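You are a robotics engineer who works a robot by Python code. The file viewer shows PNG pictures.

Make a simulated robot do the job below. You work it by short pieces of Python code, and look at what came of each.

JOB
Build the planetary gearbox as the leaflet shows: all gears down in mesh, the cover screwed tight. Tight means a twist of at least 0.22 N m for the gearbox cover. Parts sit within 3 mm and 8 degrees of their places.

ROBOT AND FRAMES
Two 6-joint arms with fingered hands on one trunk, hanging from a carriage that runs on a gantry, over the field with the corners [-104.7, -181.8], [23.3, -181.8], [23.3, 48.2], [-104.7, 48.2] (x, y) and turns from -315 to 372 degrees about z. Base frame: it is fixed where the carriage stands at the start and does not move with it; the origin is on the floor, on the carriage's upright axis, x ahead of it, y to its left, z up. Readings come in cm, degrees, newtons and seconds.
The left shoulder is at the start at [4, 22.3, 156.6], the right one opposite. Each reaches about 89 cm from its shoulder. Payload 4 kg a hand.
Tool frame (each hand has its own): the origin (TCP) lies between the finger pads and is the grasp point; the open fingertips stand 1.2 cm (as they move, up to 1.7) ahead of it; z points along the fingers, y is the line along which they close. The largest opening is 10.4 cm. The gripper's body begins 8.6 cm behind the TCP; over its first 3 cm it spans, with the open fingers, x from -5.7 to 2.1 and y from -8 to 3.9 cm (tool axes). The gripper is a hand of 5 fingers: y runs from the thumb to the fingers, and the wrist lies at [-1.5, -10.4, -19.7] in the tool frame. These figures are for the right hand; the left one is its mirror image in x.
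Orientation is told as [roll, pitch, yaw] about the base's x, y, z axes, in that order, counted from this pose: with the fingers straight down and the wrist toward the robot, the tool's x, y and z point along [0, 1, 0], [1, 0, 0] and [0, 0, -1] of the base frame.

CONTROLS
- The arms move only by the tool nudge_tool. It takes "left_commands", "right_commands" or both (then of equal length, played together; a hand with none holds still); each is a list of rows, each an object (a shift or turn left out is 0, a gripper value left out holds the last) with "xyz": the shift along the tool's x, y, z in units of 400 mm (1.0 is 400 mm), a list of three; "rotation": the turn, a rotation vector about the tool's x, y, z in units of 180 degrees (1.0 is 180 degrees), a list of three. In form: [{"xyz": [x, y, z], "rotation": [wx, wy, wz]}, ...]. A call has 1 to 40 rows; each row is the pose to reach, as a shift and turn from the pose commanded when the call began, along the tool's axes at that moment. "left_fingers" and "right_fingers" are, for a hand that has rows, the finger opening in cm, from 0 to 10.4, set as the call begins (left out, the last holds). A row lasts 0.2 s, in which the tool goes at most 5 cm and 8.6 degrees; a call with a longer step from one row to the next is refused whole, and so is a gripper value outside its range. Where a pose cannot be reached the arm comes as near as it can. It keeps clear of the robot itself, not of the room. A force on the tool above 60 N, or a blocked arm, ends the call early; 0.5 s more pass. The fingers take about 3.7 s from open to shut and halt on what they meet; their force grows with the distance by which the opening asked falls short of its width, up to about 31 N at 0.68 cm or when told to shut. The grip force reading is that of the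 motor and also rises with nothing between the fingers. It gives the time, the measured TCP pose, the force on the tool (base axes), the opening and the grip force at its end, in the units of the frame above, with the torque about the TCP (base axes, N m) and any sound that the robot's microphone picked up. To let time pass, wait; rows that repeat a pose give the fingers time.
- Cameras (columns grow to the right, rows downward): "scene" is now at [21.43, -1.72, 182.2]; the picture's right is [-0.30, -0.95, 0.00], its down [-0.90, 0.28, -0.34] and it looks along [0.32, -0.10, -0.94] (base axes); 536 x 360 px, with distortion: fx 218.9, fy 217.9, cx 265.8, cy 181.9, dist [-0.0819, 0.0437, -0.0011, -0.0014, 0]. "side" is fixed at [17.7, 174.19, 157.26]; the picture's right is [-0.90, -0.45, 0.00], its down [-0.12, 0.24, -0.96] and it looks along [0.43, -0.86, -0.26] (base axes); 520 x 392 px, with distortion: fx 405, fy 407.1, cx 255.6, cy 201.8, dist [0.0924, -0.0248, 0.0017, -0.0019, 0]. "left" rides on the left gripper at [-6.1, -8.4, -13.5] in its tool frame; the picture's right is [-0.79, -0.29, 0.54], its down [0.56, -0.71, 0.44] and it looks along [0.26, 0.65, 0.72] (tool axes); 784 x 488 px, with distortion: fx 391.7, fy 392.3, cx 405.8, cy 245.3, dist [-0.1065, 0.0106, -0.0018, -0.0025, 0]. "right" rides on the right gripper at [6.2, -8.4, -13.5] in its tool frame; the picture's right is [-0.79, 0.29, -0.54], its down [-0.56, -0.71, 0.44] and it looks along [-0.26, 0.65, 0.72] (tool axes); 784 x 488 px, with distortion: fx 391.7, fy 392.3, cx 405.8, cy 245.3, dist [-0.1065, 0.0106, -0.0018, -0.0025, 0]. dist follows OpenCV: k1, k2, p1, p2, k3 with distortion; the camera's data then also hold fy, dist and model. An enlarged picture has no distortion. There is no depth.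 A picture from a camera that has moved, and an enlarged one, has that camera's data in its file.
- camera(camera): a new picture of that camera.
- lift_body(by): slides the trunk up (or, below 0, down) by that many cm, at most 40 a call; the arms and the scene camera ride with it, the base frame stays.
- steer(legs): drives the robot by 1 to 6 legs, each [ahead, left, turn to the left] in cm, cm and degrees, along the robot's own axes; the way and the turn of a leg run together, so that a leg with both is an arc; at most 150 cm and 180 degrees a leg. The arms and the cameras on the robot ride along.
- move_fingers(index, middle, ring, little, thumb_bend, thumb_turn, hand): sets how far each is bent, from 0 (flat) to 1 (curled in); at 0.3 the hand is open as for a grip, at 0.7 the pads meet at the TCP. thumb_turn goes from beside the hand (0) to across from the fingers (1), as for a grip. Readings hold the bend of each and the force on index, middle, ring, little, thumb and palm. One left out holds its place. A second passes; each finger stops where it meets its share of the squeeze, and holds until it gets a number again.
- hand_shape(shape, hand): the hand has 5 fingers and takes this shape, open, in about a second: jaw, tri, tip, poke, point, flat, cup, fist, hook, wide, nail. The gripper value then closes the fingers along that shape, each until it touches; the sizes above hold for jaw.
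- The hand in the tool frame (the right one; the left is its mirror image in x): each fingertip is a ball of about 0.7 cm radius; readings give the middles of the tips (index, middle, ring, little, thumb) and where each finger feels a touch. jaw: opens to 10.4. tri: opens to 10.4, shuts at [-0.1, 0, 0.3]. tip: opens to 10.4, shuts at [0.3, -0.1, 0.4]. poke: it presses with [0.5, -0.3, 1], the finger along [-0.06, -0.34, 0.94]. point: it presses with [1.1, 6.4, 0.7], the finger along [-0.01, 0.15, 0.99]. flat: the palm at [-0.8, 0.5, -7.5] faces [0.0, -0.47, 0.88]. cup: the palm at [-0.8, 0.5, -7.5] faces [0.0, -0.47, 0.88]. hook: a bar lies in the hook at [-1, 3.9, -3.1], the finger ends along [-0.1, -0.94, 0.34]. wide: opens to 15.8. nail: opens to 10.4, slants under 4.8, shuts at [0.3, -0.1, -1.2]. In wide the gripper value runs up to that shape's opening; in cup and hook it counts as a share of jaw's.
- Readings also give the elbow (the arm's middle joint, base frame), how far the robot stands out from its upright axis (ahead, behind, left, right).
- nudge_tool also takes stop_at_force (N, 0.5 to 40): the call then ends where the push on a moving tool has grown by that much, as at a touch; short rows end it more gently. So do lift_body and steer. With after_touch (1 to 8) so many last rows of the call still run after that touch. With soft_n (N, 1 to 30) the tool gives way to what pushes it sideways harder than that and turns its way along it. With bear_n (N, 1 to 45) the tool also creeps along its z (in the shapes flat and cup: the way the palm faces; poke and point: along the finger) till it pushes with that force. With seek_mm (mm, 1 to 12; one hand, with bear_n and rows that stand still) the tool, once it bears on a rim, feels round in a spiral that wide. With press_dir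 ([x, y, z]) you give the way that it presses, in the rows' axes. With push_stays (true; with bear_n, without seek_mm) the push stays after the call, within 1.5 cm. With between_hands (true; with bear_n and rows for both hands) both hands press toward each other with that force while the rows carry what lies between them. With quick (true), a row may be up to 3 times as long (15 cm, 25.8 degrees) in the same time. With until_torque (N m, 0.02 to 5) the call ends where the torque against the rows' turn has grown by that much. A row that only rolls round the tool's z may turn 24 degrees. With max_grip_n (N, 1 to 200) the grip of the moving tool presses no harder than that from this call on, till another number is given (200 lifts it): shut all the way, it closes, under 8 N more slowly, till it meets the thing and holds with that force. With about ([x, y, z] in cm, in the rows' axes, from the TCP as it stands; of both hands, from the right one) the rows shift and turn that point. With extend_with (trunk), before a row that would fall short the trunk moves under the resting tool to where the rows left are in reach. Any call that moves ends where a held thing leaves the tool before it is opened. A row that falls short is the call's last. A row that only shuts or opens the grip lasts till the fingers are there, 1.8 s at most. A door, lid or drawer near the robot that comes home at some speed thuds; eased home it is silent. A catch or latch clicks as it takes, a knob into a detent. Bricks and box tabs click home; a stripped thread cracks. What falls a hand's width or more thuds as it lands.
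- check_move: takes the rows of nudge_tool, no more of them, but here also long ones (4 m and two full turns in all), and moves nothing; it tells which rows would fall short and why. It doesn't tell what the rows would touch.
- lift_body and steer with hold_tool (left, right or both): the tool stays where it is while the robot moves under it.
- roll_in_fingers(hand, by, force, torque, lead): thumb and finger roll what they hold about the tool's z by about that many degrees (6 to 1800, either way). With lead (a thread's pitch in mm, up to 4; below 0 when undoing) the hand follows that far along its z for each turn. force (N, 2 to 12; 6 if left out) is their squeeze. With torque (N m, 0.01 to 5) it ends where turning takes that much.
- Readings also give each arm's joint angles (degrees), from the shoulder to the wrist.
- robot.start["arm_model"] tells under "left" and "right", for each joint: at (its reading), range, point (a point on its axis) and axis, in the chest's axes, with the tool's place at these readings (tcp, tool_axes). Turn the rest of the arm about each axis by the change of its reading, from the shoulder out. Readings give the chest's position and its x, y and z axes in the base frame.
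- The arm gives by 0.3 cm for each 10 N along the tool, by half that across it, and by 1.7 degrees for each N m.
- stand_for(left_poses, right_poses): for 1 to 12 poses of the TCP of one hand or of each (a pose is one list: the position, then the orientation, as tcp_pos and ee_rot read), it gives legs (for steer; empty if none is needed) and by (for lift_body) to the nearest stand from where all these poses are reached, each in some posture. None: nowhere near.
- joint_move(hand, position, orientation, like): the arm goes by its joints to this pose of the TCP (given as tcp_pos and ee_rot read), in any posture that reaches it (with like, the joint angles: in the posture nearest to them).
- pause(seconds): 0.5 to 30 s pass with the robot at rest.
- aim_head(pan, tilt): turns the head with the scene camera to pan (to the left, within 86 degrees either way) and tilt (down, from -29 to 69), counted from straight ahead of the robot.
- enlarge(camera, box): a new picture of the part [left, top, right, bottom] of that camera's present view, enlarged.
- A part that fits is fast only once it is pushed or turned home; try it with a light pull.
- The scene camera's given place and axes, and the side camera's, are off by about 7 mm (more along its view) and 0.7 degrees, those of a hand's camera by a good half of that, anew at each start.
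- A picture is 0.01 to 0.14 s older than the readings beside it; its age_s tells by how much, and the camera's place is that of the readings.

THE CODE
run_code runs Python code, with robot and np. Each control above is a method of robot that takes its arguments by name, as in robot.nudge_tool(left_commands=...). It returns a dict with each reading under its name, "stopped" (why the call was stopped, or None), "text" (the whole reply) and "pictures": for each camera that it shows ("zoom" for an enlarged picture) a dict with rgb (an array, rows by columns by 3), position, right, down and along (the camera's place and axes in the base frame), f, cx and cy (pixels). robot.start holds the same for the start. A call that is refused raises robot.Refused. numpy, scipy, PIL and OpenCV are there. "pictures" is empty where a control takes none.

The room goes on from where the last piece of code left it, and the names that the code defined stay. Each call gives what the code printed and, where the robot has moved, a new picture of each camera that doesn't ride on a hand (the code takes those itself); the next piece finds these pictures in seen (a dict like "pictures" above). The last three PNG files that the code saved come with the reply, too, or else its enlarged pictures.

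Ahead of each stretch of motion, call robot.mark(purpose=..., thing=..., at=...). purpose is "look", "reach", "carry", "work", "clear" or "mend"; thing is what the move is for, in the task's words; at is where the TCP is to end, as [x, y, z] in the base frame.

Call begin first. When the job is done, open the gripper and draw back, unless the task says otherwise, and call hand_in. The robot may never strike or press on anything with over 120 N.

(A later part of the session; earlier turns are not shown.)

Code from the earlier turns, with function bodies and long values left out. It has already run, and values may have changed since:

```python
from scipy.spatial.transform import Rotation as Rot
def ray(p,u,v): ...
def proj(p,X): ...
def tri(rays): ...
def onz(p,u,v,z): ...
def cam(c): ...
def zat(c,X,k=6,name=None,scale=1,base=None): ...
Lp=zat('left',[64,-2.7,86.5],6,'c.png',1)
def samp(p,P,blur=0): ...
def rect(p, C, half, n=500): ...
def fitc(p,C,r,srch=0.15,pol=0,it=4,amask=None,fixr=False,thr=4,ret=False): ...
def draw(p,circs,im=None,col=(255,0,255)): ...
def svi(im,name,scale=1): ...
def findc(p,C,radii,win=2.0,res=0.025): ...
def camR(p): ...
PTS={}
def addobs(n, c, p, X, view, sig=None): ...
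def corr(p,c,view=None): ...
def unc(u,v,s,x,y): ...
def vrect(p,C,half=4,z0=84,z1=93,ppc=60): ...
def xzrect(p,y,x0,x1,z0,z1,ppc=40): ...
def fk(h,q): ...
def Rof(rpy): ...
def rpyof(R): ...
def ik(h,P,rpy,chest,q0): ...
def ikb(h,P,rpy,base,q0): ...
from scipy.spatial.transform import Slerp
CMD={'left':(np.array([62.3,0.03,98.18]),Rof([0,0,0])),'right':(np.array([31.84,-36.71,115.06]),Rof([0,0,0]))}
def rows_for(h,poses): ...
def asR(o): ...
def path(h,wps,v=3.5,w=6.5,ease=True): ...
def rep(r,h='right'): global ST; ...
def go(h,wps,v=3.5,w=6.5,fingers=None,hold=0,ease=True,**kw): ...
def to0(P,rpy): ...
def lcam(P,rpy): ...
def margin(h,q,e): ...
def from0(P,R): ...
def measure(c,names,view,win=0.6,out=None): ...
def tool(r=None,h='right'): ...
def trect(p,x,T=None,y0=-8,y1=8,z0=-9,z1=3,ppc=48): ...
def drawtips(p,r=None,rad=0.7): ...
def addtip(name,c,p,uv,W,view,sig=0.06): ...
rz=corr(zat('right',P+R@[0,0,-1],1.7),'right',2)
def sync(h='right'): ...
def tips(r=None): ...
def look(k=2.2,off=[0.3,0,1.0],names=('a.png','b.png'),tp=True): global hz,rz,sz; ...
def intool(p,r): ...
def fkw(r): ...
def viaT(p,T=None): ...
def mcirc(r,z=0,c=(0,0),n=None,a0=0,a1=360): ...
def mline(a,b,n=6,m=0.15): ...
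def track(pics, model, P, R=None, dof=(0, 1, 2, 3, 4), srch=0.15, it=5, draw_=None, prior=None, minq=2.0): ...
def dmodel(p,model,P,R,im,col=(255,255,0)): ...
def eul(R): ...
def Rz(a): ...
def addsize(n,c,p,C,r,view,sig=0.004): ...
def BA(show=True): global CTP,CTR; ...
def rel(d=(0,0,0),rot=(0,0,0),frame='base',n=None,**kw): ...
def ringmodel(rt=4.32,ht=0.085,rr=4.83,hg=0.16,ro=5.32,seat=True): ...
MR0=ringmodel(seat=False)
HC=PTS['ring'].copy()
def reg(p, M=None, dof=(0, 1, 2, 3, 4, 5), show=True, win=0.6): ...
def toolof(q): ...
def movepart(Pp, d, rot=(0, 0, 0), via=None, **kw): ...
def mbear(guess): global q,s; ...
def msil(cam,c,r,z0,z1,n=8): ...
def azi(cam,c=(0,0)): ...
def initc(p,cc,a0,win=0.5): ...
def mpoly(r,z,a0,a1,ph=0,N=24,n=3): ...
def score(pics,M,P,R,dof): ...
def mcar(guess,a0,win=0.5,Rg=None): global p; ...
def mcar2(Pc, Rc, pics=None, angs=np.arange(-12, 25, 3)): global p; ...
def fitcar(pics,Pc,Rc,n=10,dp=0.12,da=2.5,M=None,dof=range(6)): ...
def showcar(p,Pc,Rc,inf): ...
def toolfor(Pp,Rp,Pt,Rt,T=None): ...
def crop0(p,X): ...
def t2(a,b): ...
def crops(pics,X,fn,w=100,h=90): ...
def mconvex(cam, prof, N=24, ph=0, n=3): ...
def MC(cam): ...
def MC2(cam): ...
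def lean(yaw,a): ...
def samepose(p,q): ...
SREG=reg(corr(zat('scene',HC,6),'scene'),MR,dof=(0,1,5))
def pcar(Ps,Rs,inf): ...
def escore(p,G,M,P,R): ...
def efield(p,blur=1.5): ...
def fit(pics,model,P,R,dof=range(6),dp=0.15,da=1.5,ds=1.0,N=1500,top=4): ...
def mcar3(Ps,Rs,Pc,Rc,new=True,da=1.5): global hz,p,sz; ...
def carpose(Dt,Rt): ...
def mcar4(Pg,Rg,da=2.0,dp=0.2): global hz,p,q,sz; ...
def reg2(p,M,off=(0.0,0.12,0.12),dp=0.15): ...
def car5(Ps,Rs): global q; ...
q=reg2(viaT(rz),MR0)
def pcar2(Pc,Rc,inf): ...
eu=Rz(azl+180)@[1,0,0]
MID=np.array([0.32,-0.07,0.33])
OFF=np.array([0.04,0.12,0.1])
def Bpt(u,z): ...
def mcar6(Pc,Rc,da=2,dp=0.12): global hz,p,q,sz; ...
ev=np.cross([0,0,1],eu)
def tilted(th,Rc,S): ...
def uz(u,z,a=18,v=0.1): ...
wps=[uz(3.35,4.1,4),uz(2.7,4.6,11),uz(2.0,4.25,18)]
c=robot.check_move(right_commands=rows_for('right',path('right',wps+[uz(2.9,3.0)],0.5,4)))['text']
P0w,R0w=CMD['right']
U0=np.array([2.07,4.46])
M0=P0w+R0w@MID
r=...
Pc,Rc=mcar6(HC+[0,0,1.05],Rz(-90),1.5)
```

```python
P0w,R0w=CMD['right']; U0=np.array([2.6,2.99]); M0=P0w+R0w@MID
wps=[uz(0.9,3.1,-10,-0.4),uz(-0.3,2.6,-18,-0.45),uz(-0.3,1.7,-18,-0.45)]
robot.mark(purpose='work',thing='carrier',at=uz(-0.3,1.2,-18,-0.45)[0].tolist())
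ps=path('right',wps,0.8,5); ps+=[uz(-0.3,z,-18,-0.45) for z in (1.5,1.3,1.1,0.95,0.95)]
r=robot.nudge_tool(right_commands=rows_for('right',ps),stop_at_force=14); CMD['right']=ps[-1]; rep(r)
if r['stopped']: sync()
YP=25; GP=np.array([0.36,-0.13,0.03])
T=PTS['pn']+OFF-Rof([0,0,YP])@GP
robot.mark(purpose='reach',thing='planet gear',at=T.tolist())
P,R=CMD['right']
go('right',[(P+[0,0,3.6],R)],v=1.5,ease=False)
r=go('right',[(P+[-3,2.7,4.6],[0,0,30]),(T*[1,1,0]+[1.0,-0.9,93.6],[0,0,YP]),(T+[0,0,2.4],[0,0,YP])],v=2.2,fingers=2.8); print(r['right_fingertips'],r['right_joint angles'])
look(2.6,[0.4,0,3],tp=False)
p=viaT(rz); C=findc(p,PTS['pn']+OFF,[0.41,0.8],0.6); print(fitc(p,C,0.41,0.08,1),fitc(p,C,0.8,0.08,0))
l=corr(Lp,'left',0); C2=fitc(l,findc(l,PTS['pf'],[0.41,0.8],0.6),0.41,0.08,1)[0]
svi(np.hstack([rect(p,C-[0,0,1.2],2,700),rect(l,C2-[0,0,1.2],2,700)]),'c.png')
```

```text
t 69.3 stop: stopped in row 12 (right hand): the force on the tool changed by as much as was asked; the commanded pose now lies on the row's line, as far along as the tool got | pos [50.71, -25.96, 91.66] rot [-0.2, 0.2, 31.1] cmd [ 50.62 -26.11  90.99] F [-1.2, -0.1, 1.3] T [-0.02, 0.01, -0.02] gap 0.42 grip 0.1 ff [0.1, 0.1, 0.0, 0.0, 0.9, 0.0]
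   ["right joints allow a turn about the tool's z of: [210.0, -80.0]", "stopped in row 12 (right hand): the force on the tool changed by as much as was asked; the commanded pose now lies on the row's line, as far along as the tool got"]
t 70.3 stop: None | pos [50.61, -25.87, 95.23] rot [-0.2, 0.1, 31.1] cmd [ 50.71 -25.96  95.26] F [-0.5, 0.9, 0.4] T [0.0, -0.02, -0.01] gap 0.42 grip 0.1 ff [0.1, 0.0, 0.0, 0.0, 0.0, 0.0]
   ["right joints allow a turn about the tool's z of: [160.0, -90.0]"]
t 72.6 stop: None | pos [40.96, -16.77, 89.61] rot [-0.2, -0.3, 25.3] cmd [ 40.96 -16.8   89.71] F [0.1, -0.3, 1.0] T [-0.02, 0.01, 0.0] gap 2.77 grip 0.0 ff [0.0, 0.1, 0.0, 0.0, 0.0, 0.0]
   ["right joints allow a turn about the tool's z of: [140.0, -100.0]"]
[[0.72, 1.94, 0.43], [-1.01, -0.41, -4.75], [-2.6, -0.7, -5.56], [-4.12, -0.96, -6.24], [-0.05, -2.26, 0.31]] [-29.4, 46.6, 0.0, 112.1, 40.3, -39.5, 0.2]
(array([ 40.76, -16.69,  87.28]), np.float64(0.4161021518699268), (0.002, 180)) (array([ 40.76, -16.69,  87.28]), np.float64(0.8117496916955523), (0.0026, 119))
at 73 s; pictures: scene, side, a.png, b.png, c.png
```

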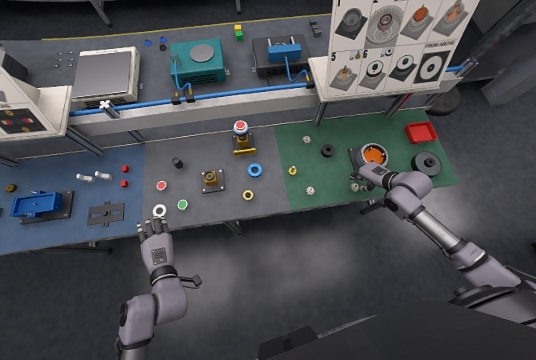

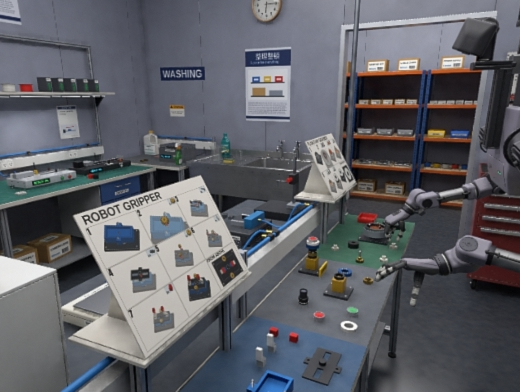

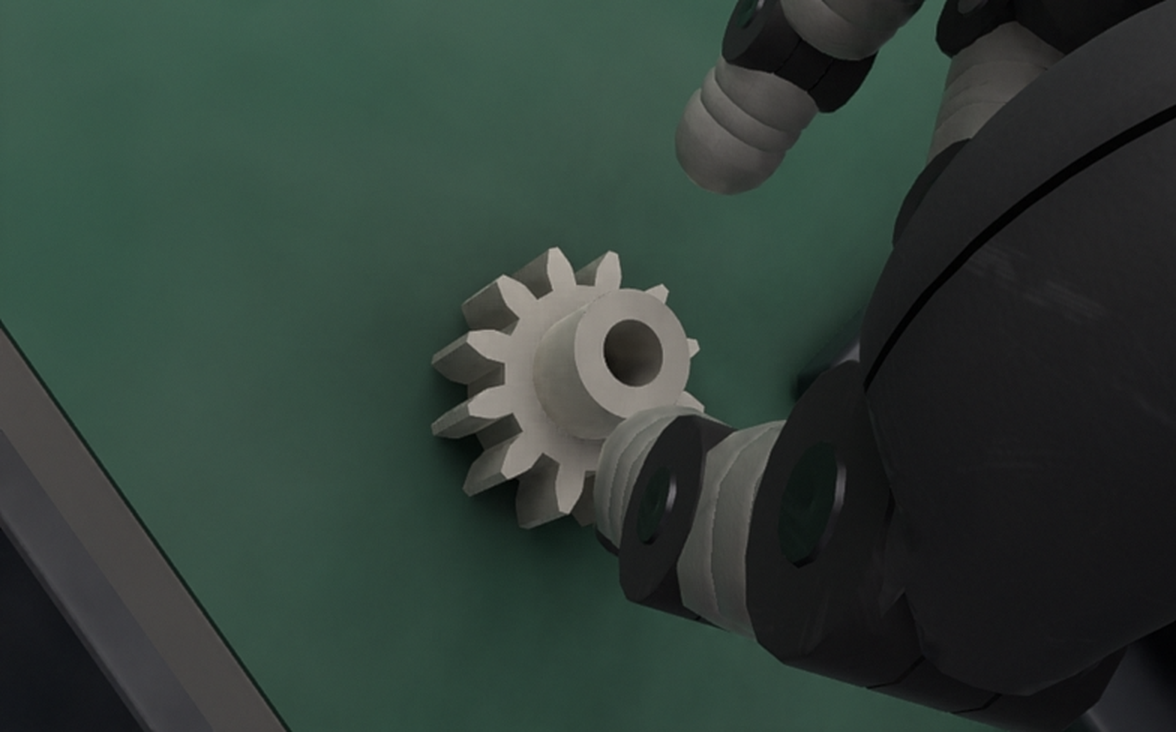

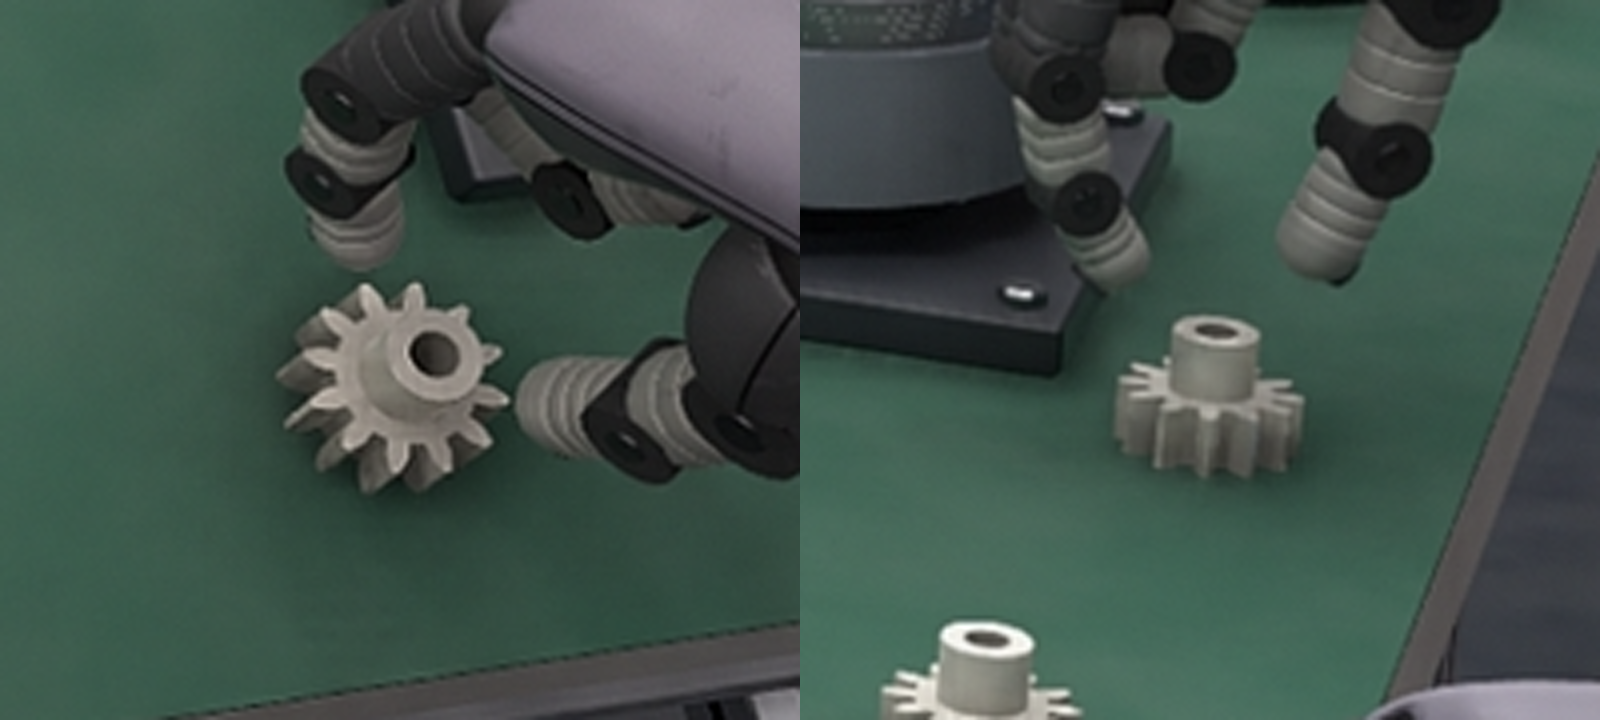

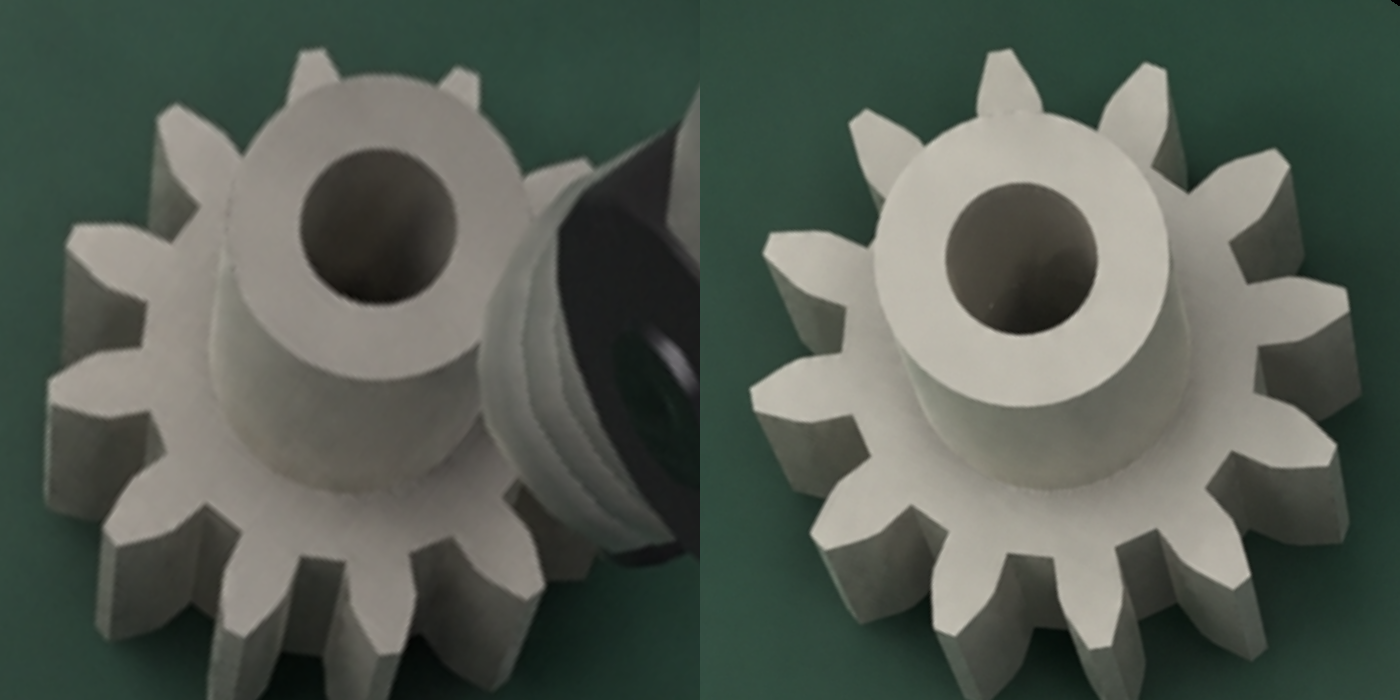

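```python
TP=[(1.18,0.18),(1.40,0.18),(1.56,0.137),(1.735,0.068)]
def toothline(z):
    L=[]
    for k in range(12):
        Rk=Rz(30*k)
        for sg in(-1,1):
            for a,b in zip(TP[:-1],TP[1:]): L.append(mline(Rk@[a[0],sg*a[1],z],Rk@[b[0],sg*b[1],z],2,0.28))
        L.append(mline(Rk@[1.735,-0.068,z],Rk@[1.735,0.068,z],1,0.5)); L.append(mline(Rk@[1.18,0.18,z],Rz(30*k+30)@[1.18,-0.18,z],2,0.35))
    return np.vstack(L)
TL=toothline(-1.2)
def hidden(M,cam,r,z0,z1):
    X=M[:,:3]; d=cam-X; t0=((z0-X[:,2])/d[:,2]).clip(0); t1=((z1-X[:,2])/d[:,2]).clip(0)
    t=np.clip(-(X[:,:2]*d[:,:2]).sum(1)/(d[:,:2]**2).sum(1),t0,t1); return np.linalg.norm(X[:,:2]+d[:,:2]*t[:,None],axis=1)<r
def gearedges(cam,low=True):
    L=[]; a=azi(cam)
    for k in range(12):
        if low and abs((30*k-a+180)%360-180)<65:
            Rk=Rz(30*k)
            for sg in(-1,1): L.append(mline(Rk@[1.735,sg*0.068,-1.2],Rk@[1.735,sg*0.068,-2.4],4,0.15))
            L.append(mline(Rk@[1.735,-0.068,-2.4],Rk@[1.735,0.068,-2.4],2,0.35))
    return L
def MP(cam,low=True):
    a=azi(cam)
    return np.vstack([mcirc(0.414,0,n=40),mcirc(0.806,0,n=60),msil(cam,(0,0),0.806,-0.1,-0.6,4),TL[~hidden(TL,cam,0.86,-1.2,0)]]+gearedges(cam,low))
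def MPi(cam): return MP(cam,False)
def phase(p,C,M=MPi,R=np.eye(3)):
    G=efield(p); A=np.arange(0,30,0.5); s=[escore(p,G,M((R@Rz(a)).T@(p['position']-C)),C,R@Rz(a)) for a in A]; return A[int(np.argmax(s))]
def mplanet(guess,Rg=None,da=0.6,show=True,M=MP,rs=[0.41,0.8],zc=-1.0,k=3):
    global p
    P,R=tool(); p=viaT(zat('right',guess+[0,0,zc],k,base=viaT(cam('right'))))
    C=findc(p,guess,rs,0.6)
    if Rg is None: Rg=Rz(phase(p,C,M))
    Pp,Rp,inf=fit(p,M,C,Rg,dp=0.06,da=da,ds=2,N=700)
    print('part',Pp,eul(Rp),inf,'in tool',R.T@(Pp-P))
    if show: im=drawtips(p); svi(dmodel(p,M,Pp,Rp,im,(255,0,255)),'a.png',1.5)
    return Pp,Rp
Pp,Rp=mplanet(PTS['pn']+OFF)
sz=samepose(zat('scene',HC,6),SREG); hz=corr(zat('side',HC,6),'side'); Pc,Rc,inf=fit([sz,hz],MC,Pc,Rc,da=0.5,ds=3,dp=0.04); pcar2(Pc,Rc,inf)
svi(crops([sz,hz],HC+[0,0,1],lambda q,im:dmodel(q,MC,Pc,Rc,im)),'b.png')
```

```text
part [ 40.7  -16.68  87.38] [ 0.04 -0.04  7.5 ] {'n': 224, 'of': 276, 'med': 0.18, 'sd': [0.008, 0.002, 0.013, 0.096, 0.083, 0.072]} in tool [ 0.2  -0.21  2.23]
tilt 0.3 az -170.4 spin -99.1 disc [-0.05  0.04 -1.51] shaft end [-0.04  0.04 -3.7 ] {'n': 188, 'of': 393, 'med': 0.75, 'sd': [0.008, 0.013, 0.014, 0.162, 0.157, 0.152]}
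 pin tops [array([-0.54, -2.93,  1.09]), array([2.74, 1.11, 1.11]), array([-2.39,  1.93,  1.09])]
at 73 s; pictures: a.png, b.png
```

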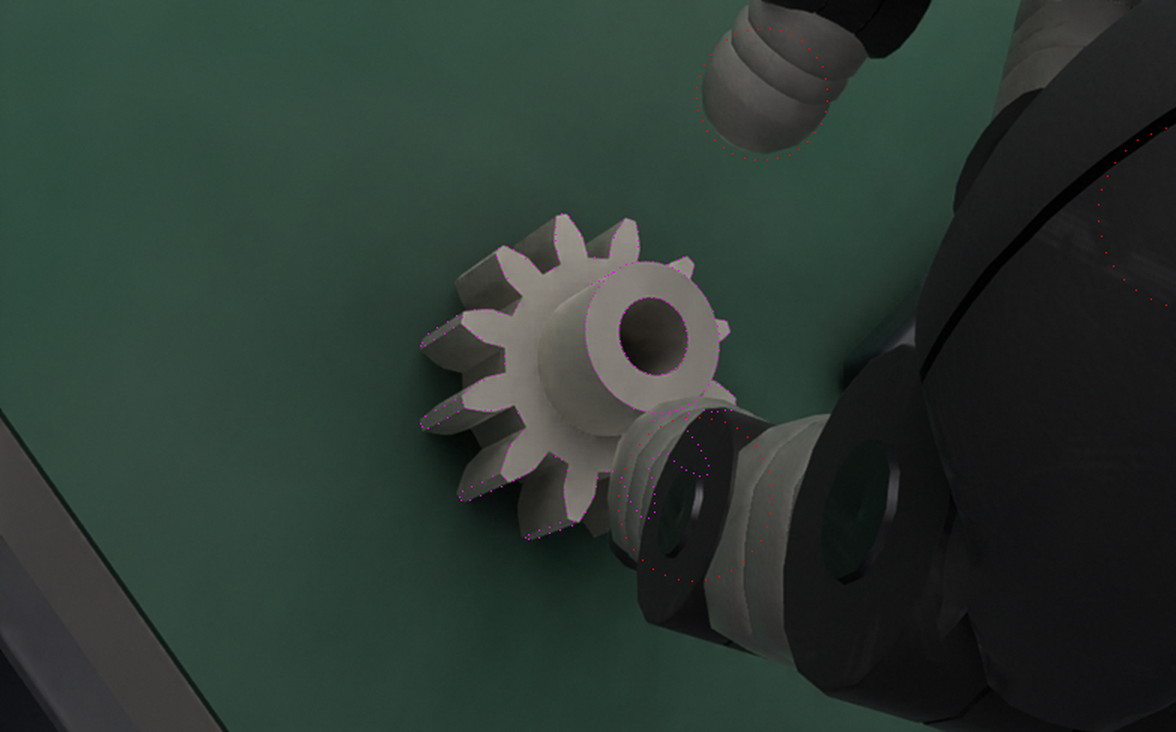

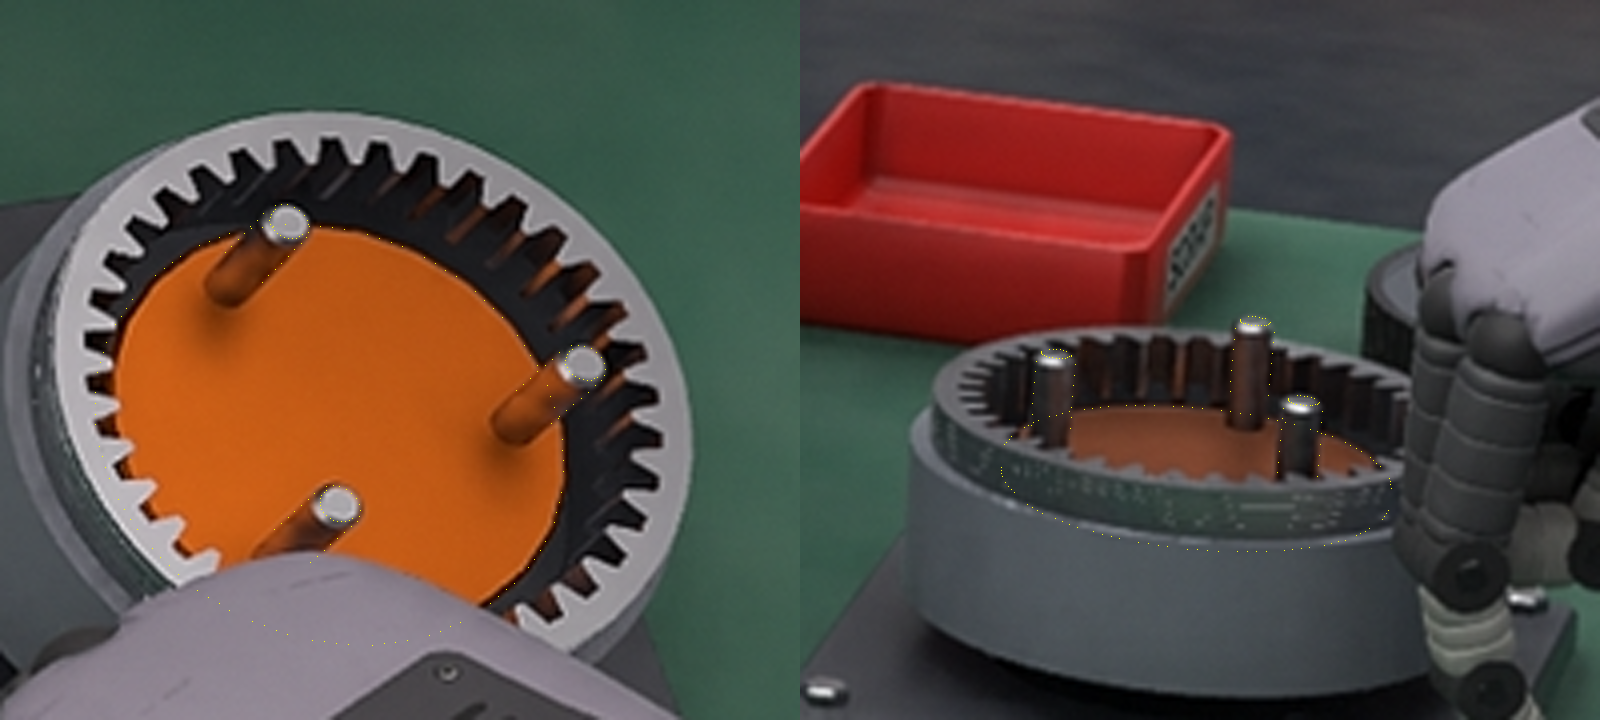

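```python
GP=np.array([0.35,-0.10,0.10])
P,R=tool(); d=R.T@(Pp-P)-GP
r=rel(d,frame='tool',v=0.7,fingers=2.2); print(r['right_fingertips'],r.get('right_touch'))
Pp,Rp=mplanet(Pp,Rp)
```

```text
t 73.7 stop: None | pos [40.85, -16.92, 87.47] rot [-0.1, -0.2, 25.3] cmd [ 40.93 -16.98  87.59] F [-0.4, 0.4, -0.1] T [0.03, -0.03, 0.01] gap 2.07 grip 0.2 ff [0.0, 0.1, 0.0, 0.1, 0.1, 0.0]
   ["right joints allow a turn about the tool's z of: [150.0, -110.0]"]
[[0.7, 1.68, 0.5], [-1.01, -0.41, -4.75], [-2.6, -0.7, -5.56], [-4.12, -0.96, -6.24], [0.03, -1.83, 0.28]] None
part [ 40.77 -16.41  87.28] [0.02 0.13 7.32] {'n': 227, 'of': 270, 'med': 0.15, 'sd': [0.007, 0.002, 0.011, 0.092, 0.082, 0.076]} in tool [0.49 0.15 0.19]
at 74 s; pictures: scene, side, a.png
```

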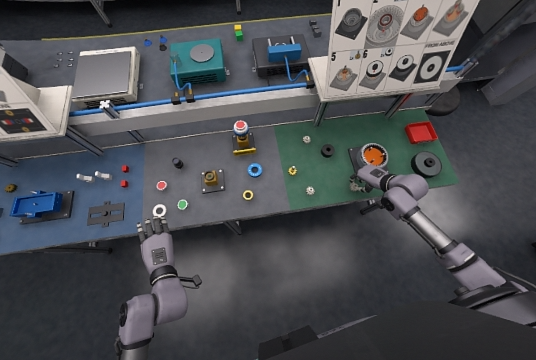

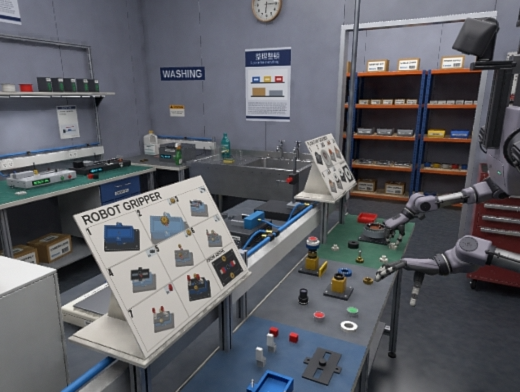

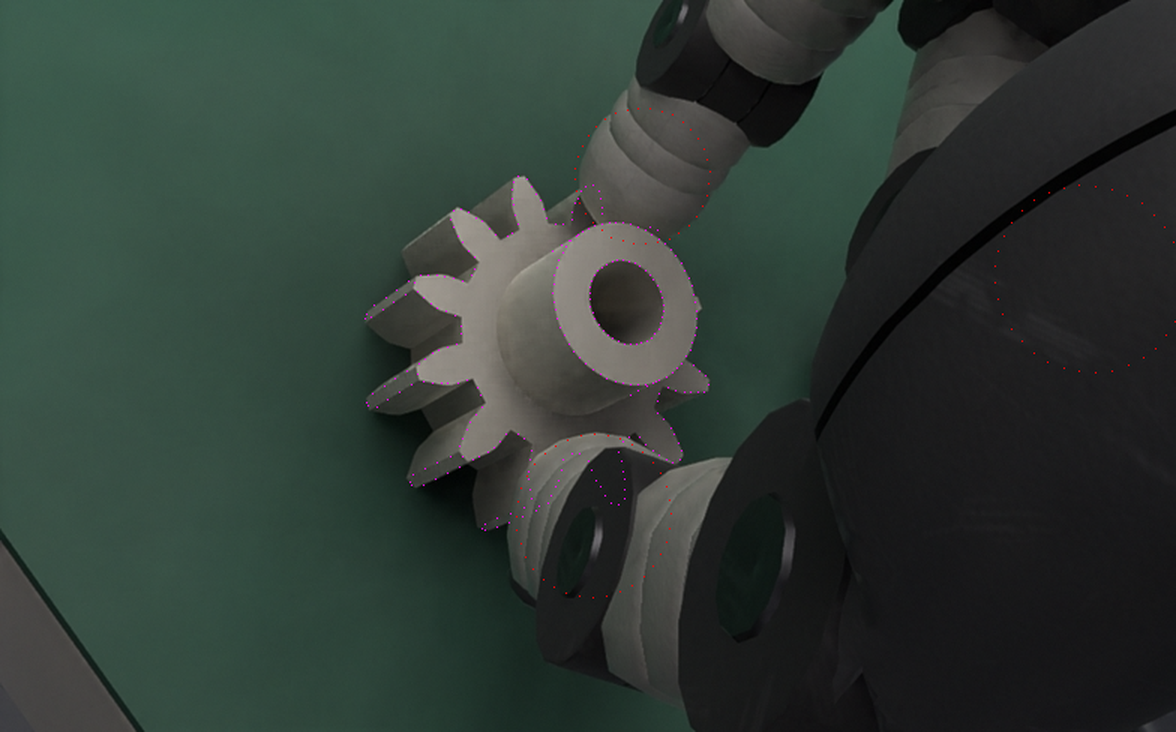

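```python
P,R=tool(); d=R.T@(Pp-P)-GP
r=rel(d*[0.8,0.8,1],frame='tool'); print(r.get('right_touch'))
Pp,Rp=mplanet(Pp,Rp)
P,R=tool(); d=R.T@(Pp-P)-GP
if np.abs(d).max()<0.11:
    r=rel(fingers=0,max_grip_n=4.5); print(r['right_fingertips'],r.get('right_touch'),r.get('right_mean force'))
    Pp,Rp=mplanet(Pp,Rp,1.5)
```

```text
t 74.2 stop: None | pos [41.0, -16.71, 87.4] rot [-0.2, -0.3, 25.3] cmd [ 41.06 -16.79  87.5 ] F [-0.1, 1.3, -0.8] T [0.01, 0.04, 0.01] gap 2.2 grip 0.2 ff [0.1, 0.0, 0.1, 0.1, 0.0, 0.0]
   ["right joints allow a turn about the tool's z of: [150.0, -110.0]"]
None
part [ 40.76 -16.45  87.31] [-0.05  0.01  7.32] {'n': 230, 'of': 272, 'med': 0.17, 'sd': [0.007, 0.002, 0.011, 0.097, 0.082, 0.082]} in tool [ 0.34 -0.11  0.09]
t 75.3 stop: None | pos [40.95, -16.76, 87.39] rot [-0.2, -0.2, 25.3] cmd [ 41.06 -16.79  87.5 ] F [0.4, 0.1, 0.1] T [0.04, -0.03, -0.01] gap 1.67 grip 3.3 ff [2.8, 0.0, 0.0, 0.0, 3.0, 0.1]
   ["right joints allow a turn about the tool's z of: [150.0, -110.0]"]
[[0.53, 1.11, 0.33], [-1.05, -0.41, -4.99], [-2.6, -0.65, -5.91], [-4.22, -0.97, -6.48], [-0.12, -1.51, 0.23]] [[0.74, 0.65, 0.34], None, None, None, [0.17, -0.98, 0.26]] [0.03, 0.18, 0.41]
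part [ 40.64 -16.47  87.31] [-0.39  0.01 14.28] {'n': 207, 'of': 263, 'med': 0.16, 'sd': [0.007, 0.002, 0.011, 0.089, 0.086, 0.081]} in tool [ 0.4  -0.15  0.08]
at 75 s; pictures: scene, side, a.png
```

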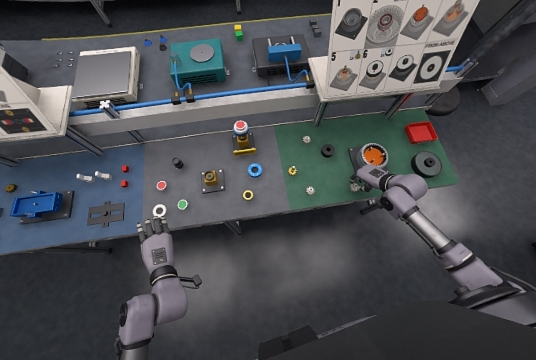

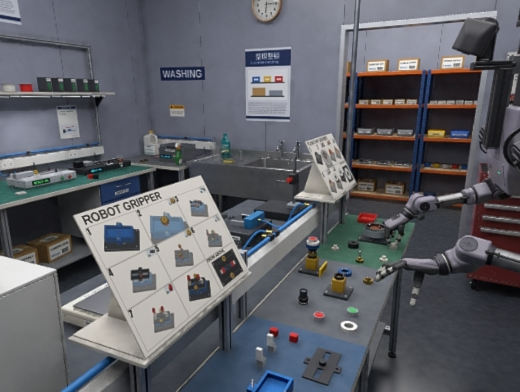

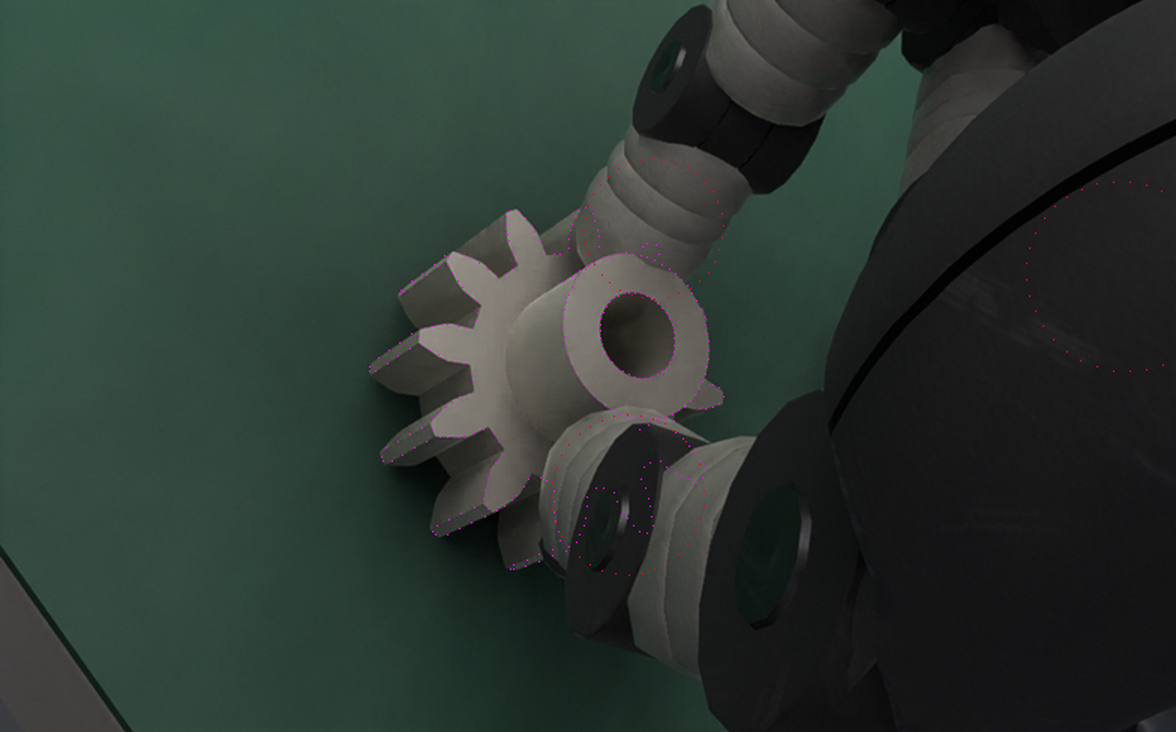

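```python
al=141.0; PIN=HC+Rz(al)@[3.01,0,1.05]
robot.mark(purpose='carry',thing='planet gear',at=(PIN+[0.2,-0.3,0.3]).tolist())
r=rel([0,0,1.0],v=0.5); print(r['right_fingertips'],r.get('right_touch'))
Pp,Rp=mplanet(Pp+[0,0,1],None,2.5)
```

```text
t 76.1 stop: None | pos [41.01, -16.81, 88.42] rot [-0.2, -0.3, 25.3] cmd [ 41.06 -16.79  88.5 ] F [0.0, 0.8, -1.1] T [0.01, 0.03, 0.0] gap 1.42 grip 3.1 ff [2.8, 0.0, 0.1, 0.0, 2.7, 0.0]
   ["right joints allow a turn about the tool's z of: [140.0, -110.0]"]
[[0.71, 1.07, 0.39], [-0.96, -0.43, -5.28], [-2.59, -0.6, -6.13], [-4.16, -0.86, -6.61], [-0.04, -1.5, 0.33]] [[0.65, 0.52, 0.46], None, None, None, [0.15, -0.97, 0.32]]
part [ 40.72 -16.51  88.29] [ 0.18  0.09 14.39] {'n': 212, 'of': 262, 'med': 0.17, 'sd': [0.007, 0.002, 0.011, 0.093, 0.089, 0.079]} in tool [ 0.4  -0.14  0.12]
at 76 s; pictures: scene, side, a.png
```

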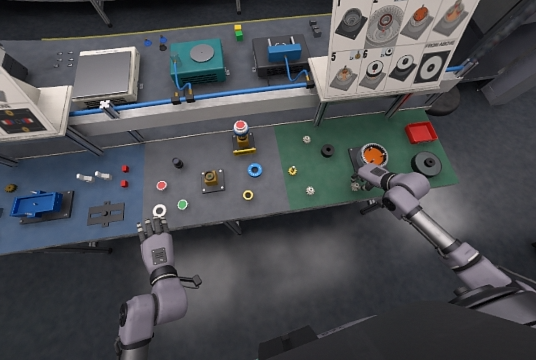

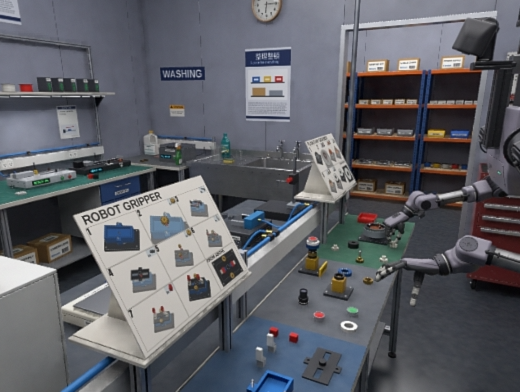

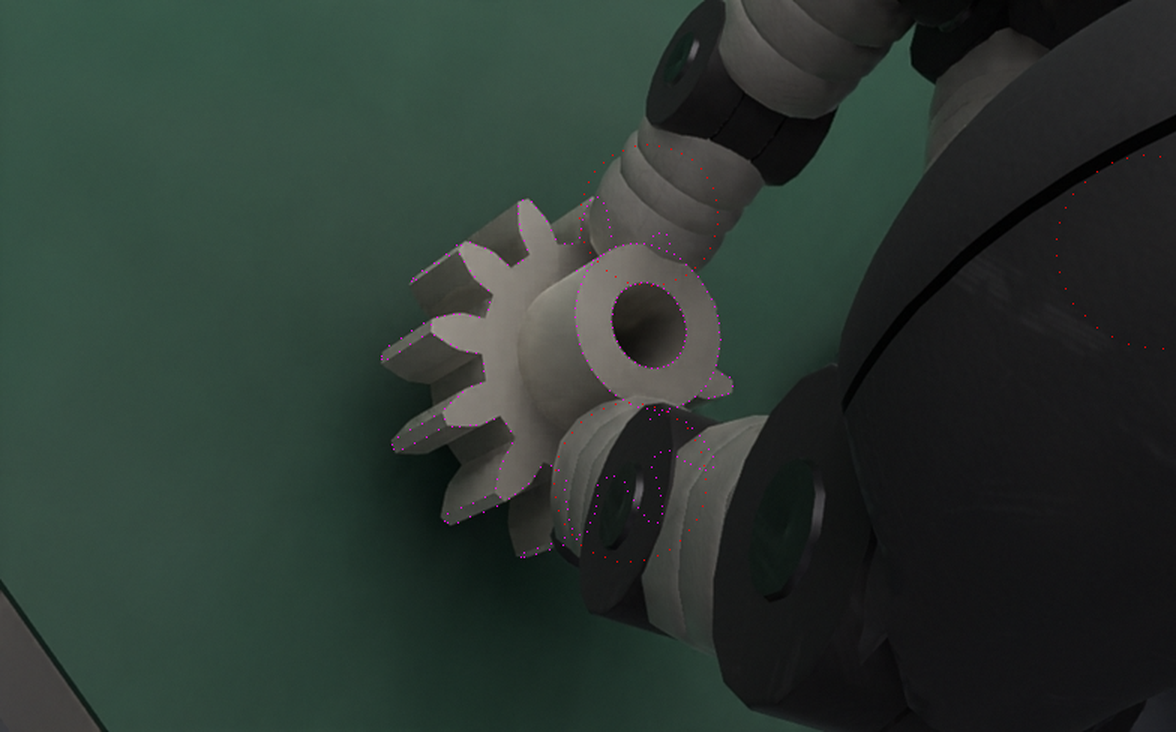

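```python
def wrap(a,m=30): return (a+m/2)%m-m/2
def carry_to(Pp,Rp,Pt,spin,extra=0,zs=97.0,v=2.2):
    P,R=tool(); Rt=Rz(eul(Rp)[2]+wrap(spin-eul(Rp)[2])+extra); T,RT=toolfor(Pp,Rp,Pt+OFF,Rt)
    P0,R0_=CMD['right']; sl=Slerp([0,1],Rot.from_matrix([R0_,RT])); d=(T-P0)*[1,1,0]; L=np.linalg.norm(d); u=d/L
    a=max(0.4,min(L-11,8)); 
    return go('right',[(P0+u*a*0.25+[0,0,3.5],sl(0.05).as_matrix()),(P0*[1,1,0]+u*(a+2.5)+[0,0,zs-0.6],sl(0.3).as_matrix()),(T*[1,1,0]-u*1.5+[0,0,zs],RT),(T,RT)],v=v)
r=carry_to(Pp,Rp,PIN+[0,0,2.4+0.55],-2*al)
PLACED=[]
def MCp(cam):
    L=[mconvex(cam,[(3.79,-2.31),(3.912,-2.43),(3.912,-2.79),(3.79,-2.91)],n=2)]
    a=azi(cam); M=L[0]; L=[M[np.abs(wrap(np.degrees(np.arctan2(M[:,1],M[:,0]))-a,360))>90]]
    for k in PINK:
        c=(Rz(120*k)@[3.01,0,0])[:2]; a=azi(cam,c); L+=[msil(cam,c,0.391,-0.2,-1.0,5)]
        if cam[2]>0.7*np.linalg.norm(cam): L+=[mcirc(0.305,0,c,24)]
        else: L+=[mcirc(0.305,0,c,6,a+140,a+220)]
    return np.vstack(L)
def shots(X,k=1.5):
    global q,sz,hz,p
    sz=samepose(zat('scene',HC+[0,0,1],6),SREG); hz=corr(zat('side',HC+[0,0,1],6),'side'); b=viaT(cam('right'))
    p=viaT(zat('right',HC+[0,0,0.7],k,base=b)); q=reg2(p,MR0)
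    return samepose(zat('right',X,3,base=b),q)
def mins(kpin,Pc,Rc,M=MP):
    P,R=tool(); q2=shots(P+R@[0.4,-0.1,1.1]); Pv,Rv=toolof(q)
    Pc,Rc,inf=fit([q,sz],MCp,Pc,Rc,dp=0.04,da=0.4,ds=2,N=700); pcar2(Pc,Rc,inf)
    C=findc(q2,Pv+Rv@[0.4,-0.1,0.1],[0.41,0.8],0.6); Pp,Rp,inf=fit(q2,M,C,Rz(phase(q2,C)),dp=0.06,da=1.5,ds=2,N=700)
    pin=Pc+Rc@Rz(120*kpin)@[3.01,0,0]; al=np.degrees(np.arctan2(*(pin-HC)[[1,0]]))
    print('hand only: bottom-pin',(Pp+Rp@[0,0,-2.4]-pin).round(3),eul(Rp),inf,'in tool',Rv.T@(Pp-Pv))
    Pp,Rp,inf=track([q2,sz,hz],M,Pp,Rp,dof=range(6),srch=0.08,it=3)
    print('all: bottom-pin',(Pp+Rp@[0,0,-2.4]-pin).round(3),eul(Rp),inf,'alpha',al.round(1),'phase err',wrap(eul(Rp)[2]+2*al).round(1))
    im=q['rgb'].copy(); dmodel(q,MCp,Pc,Rc,im); svi(dmodel(q,M,Pp,Rp,im,(255,0,255)),'a.png',1.5)
    svi(crops([sz,hz],HC+[0,0,1.5],lambda q,im:(dmodel(q,MCp,Pc,Rc,im),dmodel(q,M,Pp,Rp,im,(255,0,255)))),'b.png')
    return Pc,Rc,Pp,Rp,pin,al
PINK=[0,1]
Pc,Rc,Pp,Rp,pin,al=mins(2,HC+[0,0,1.05],Rz(-99))
```

```text
t 78.4 stop: None | pos [48.75, -24.19, 95.48] rot [-0.4, -0.6, 28.9] cmd [ 48.82 -24.1   95.66] F [-0.1, -1.1, -0.8] T [0.03, 0.02, 0.02] gap 1.19 grip 3.2 ff [2.8, 0.1, 0.1, 0.0, 3.0, 0.1]
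   ["right joints allow a turn about the tool's z of: [140.0, -90.0]"]
  ring [0.04 0.01 0.  ] [-0.04  0.1   0.08] {'n': 254, 'of': 311, 'med': 0.37, 'sd': [0.013, 0.006, 0.02, 0.154, 0.156, 0.061]}
tilt 0.3 az 118.2 spin -98.8 disc [-0.02 -0.05 -1.54] shaft end [-0.02 -0.06 -3.73] {'n': 87, 'of': 159, 'med': 0.58, 'sd': [0.017, 0.021, 0.024, 0.341, 0.453, 0.431]}
 pin tops [array([-0.49, -3.01,  1.09]), array([2.77, 1.05, 1.08]), array([-2.37,  1.84,  1.06])]
hand only: bottom-pin [-0.07  0.02  0.44] [-1.14  0.28 18.45] {'n': 191, 'of': 248, 'med': 0.18, 'sd': [0.01, 0.002, 0.015, 0.116, 0.106, 0.097]} in tool [ 0.41 -0.16  0.15]
all: bottom-pin [-0.02  0.01  0.38] [-1.13  0.18 18.45] {'n': 499, 'of': 831, 'med': 0.53, 'sd': [0.004, 0.002, 0.006, 0.104, 0.104, 0.099]} alpha 142.2 phase err 2.9
at 78 s; pictures: scene, side, a.png, b.png
```

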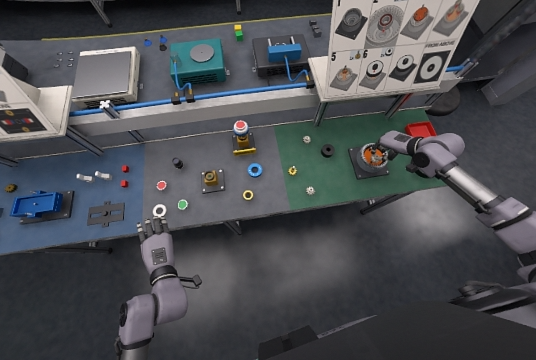

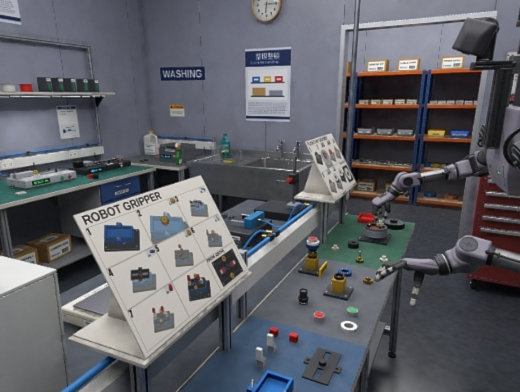

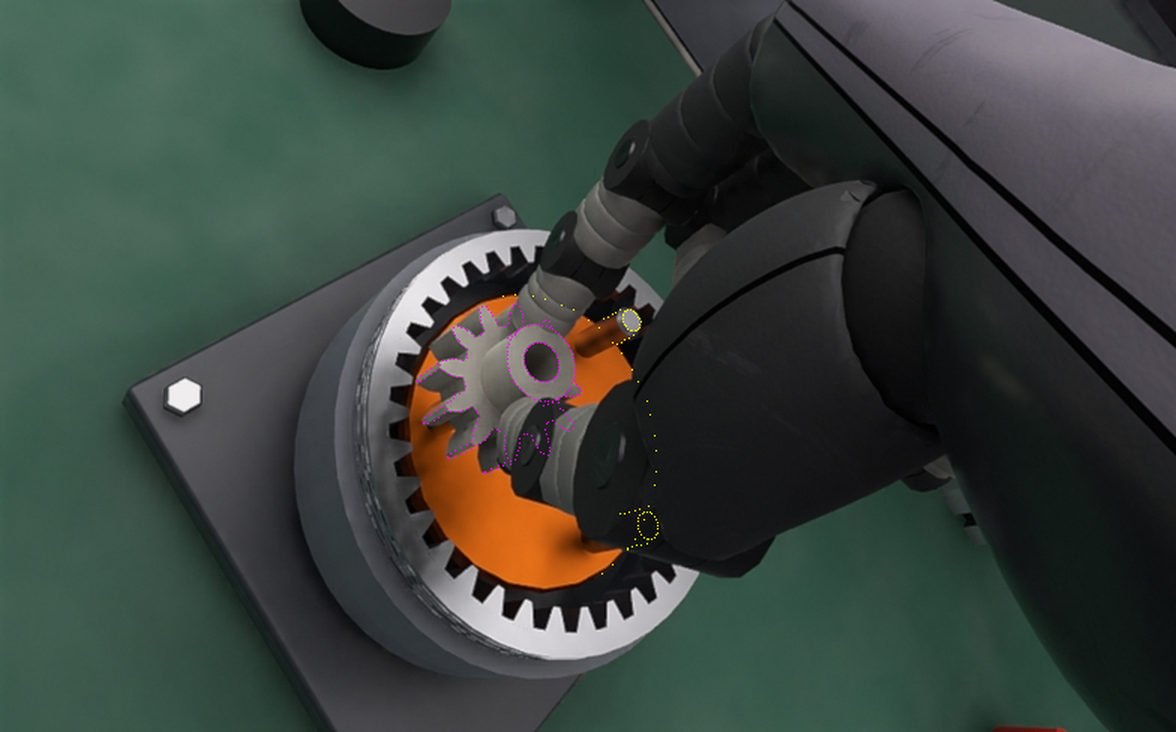

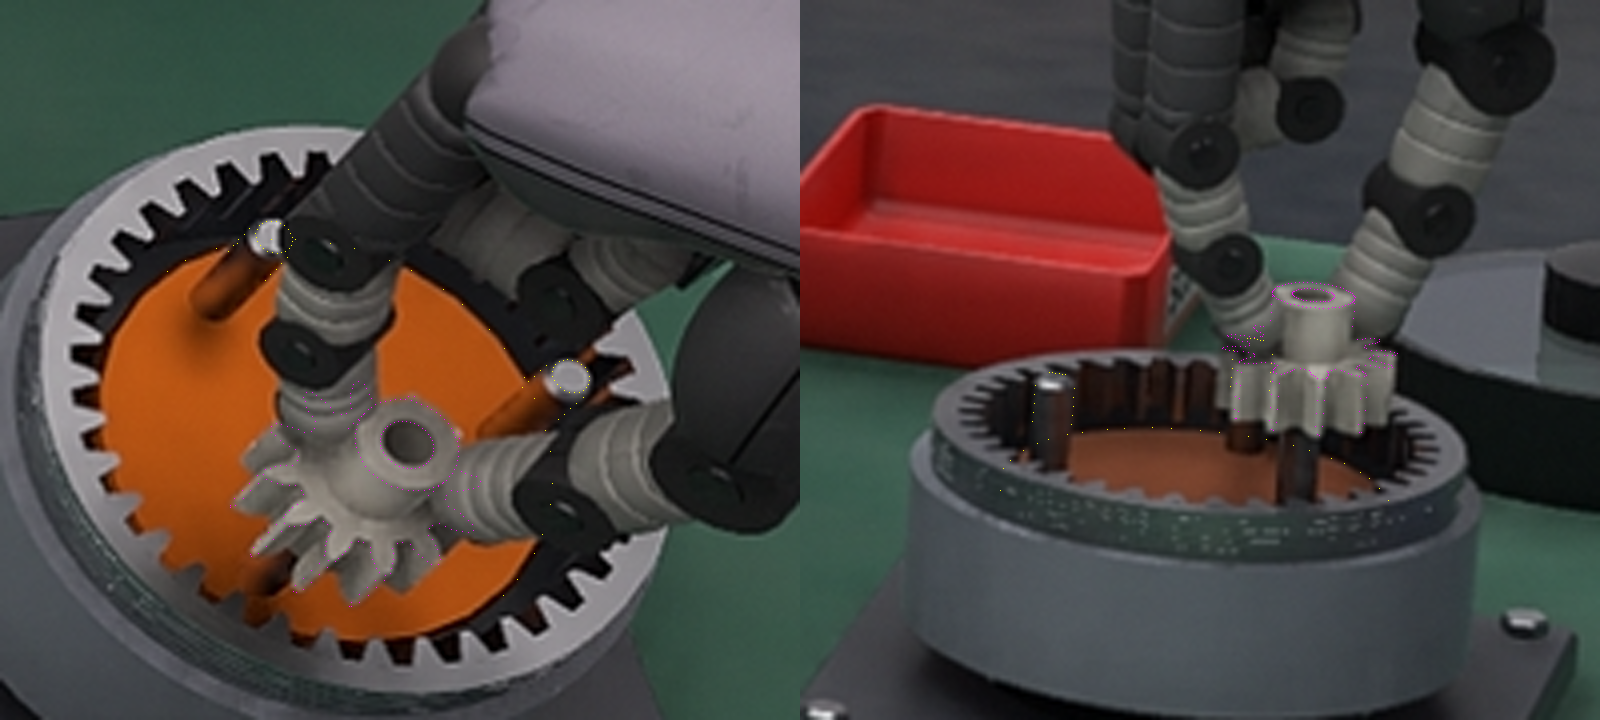

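```python
def MCq(cam):
    L=[]
    for k in range(3):
        c=(Rz(120*k)@[3.01,0,0])[:2]; a=azi(cam,c); L+=[msil(cam,c,0.391,-0.2,-2.0,14)]
        if cam[2]>0.7*np.linalg.norm(cam) and k in PINK: L+=[mcirc(0.305,0,c,24)]
    L.append(mconvex(cam,[(3.79,-2.31),(3.912,-2.43),(3.912,-2.79),(3.79,-2.91)],n=3))
    return np.vstack(L)
for pics in ([q],[sz],[hz],[q,sz,hz]):
    x=fit(pics,MCq,HC+[0,0,1.06],Rz(-99),dof=(5,),N=100,ds=2); print(eul(x[1]),x[2])
x=fit([q,sz,hz],MCq,HC+[0,0,1.06],Rz(-99),dof=(0,1,2,5),N=600,dp=0.04,ds=1); pcar2(*x)
x=track(hz,mcirc(5.32,n=200),HC,dof=(0,2),srch=0.1); print('side ring offset',x[0]-HC,x[2])
svi(np.hstack([vrect(hz,Pp,2.5,90,96,140),vrect(sz,Pp,2.5,90,96,140)]),'c.png')
```

```text
[ -0.     0.   -99.35] {'n': 76, 'of': 158, 'med': 0.73, 'sd': [0.136]}
[  -0.      0.   -100.22] {'n': 87, 'of': 194, 'med': 0.82, 'sd': [0.167]}
[ -0.     0.   -98.65] {'n': 83, 'of': 152, 'med': 0.63, 'sd': [0.229]}
[ -0.    0.  -99.5] {'n': 230, 'of': 509, 'med': 0.76, 'sd': [0.116]}
tilt 0.0 az 0.0 spin -98.5 disc [-0.02 -0.05 -1.53] shaft end [-0.02 -0.05 -3.72] {'n': 262, 'of': 510, 'med': 0.68, 'sd': [0.007, 0.005, 0.009, 0.098]}
 pin tops [array([-0.46, -3.02,  1.08]), array([2.77, 1.05, 1.08]), array([-2.37,  1.81,  1.08])]
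side ring offset [0.   0.   0.01] {'n': 176, 'of': 200, 'med': 0.17, 'sd': [0.007, 0.005]}
at 78 s; pictures: c.png
```

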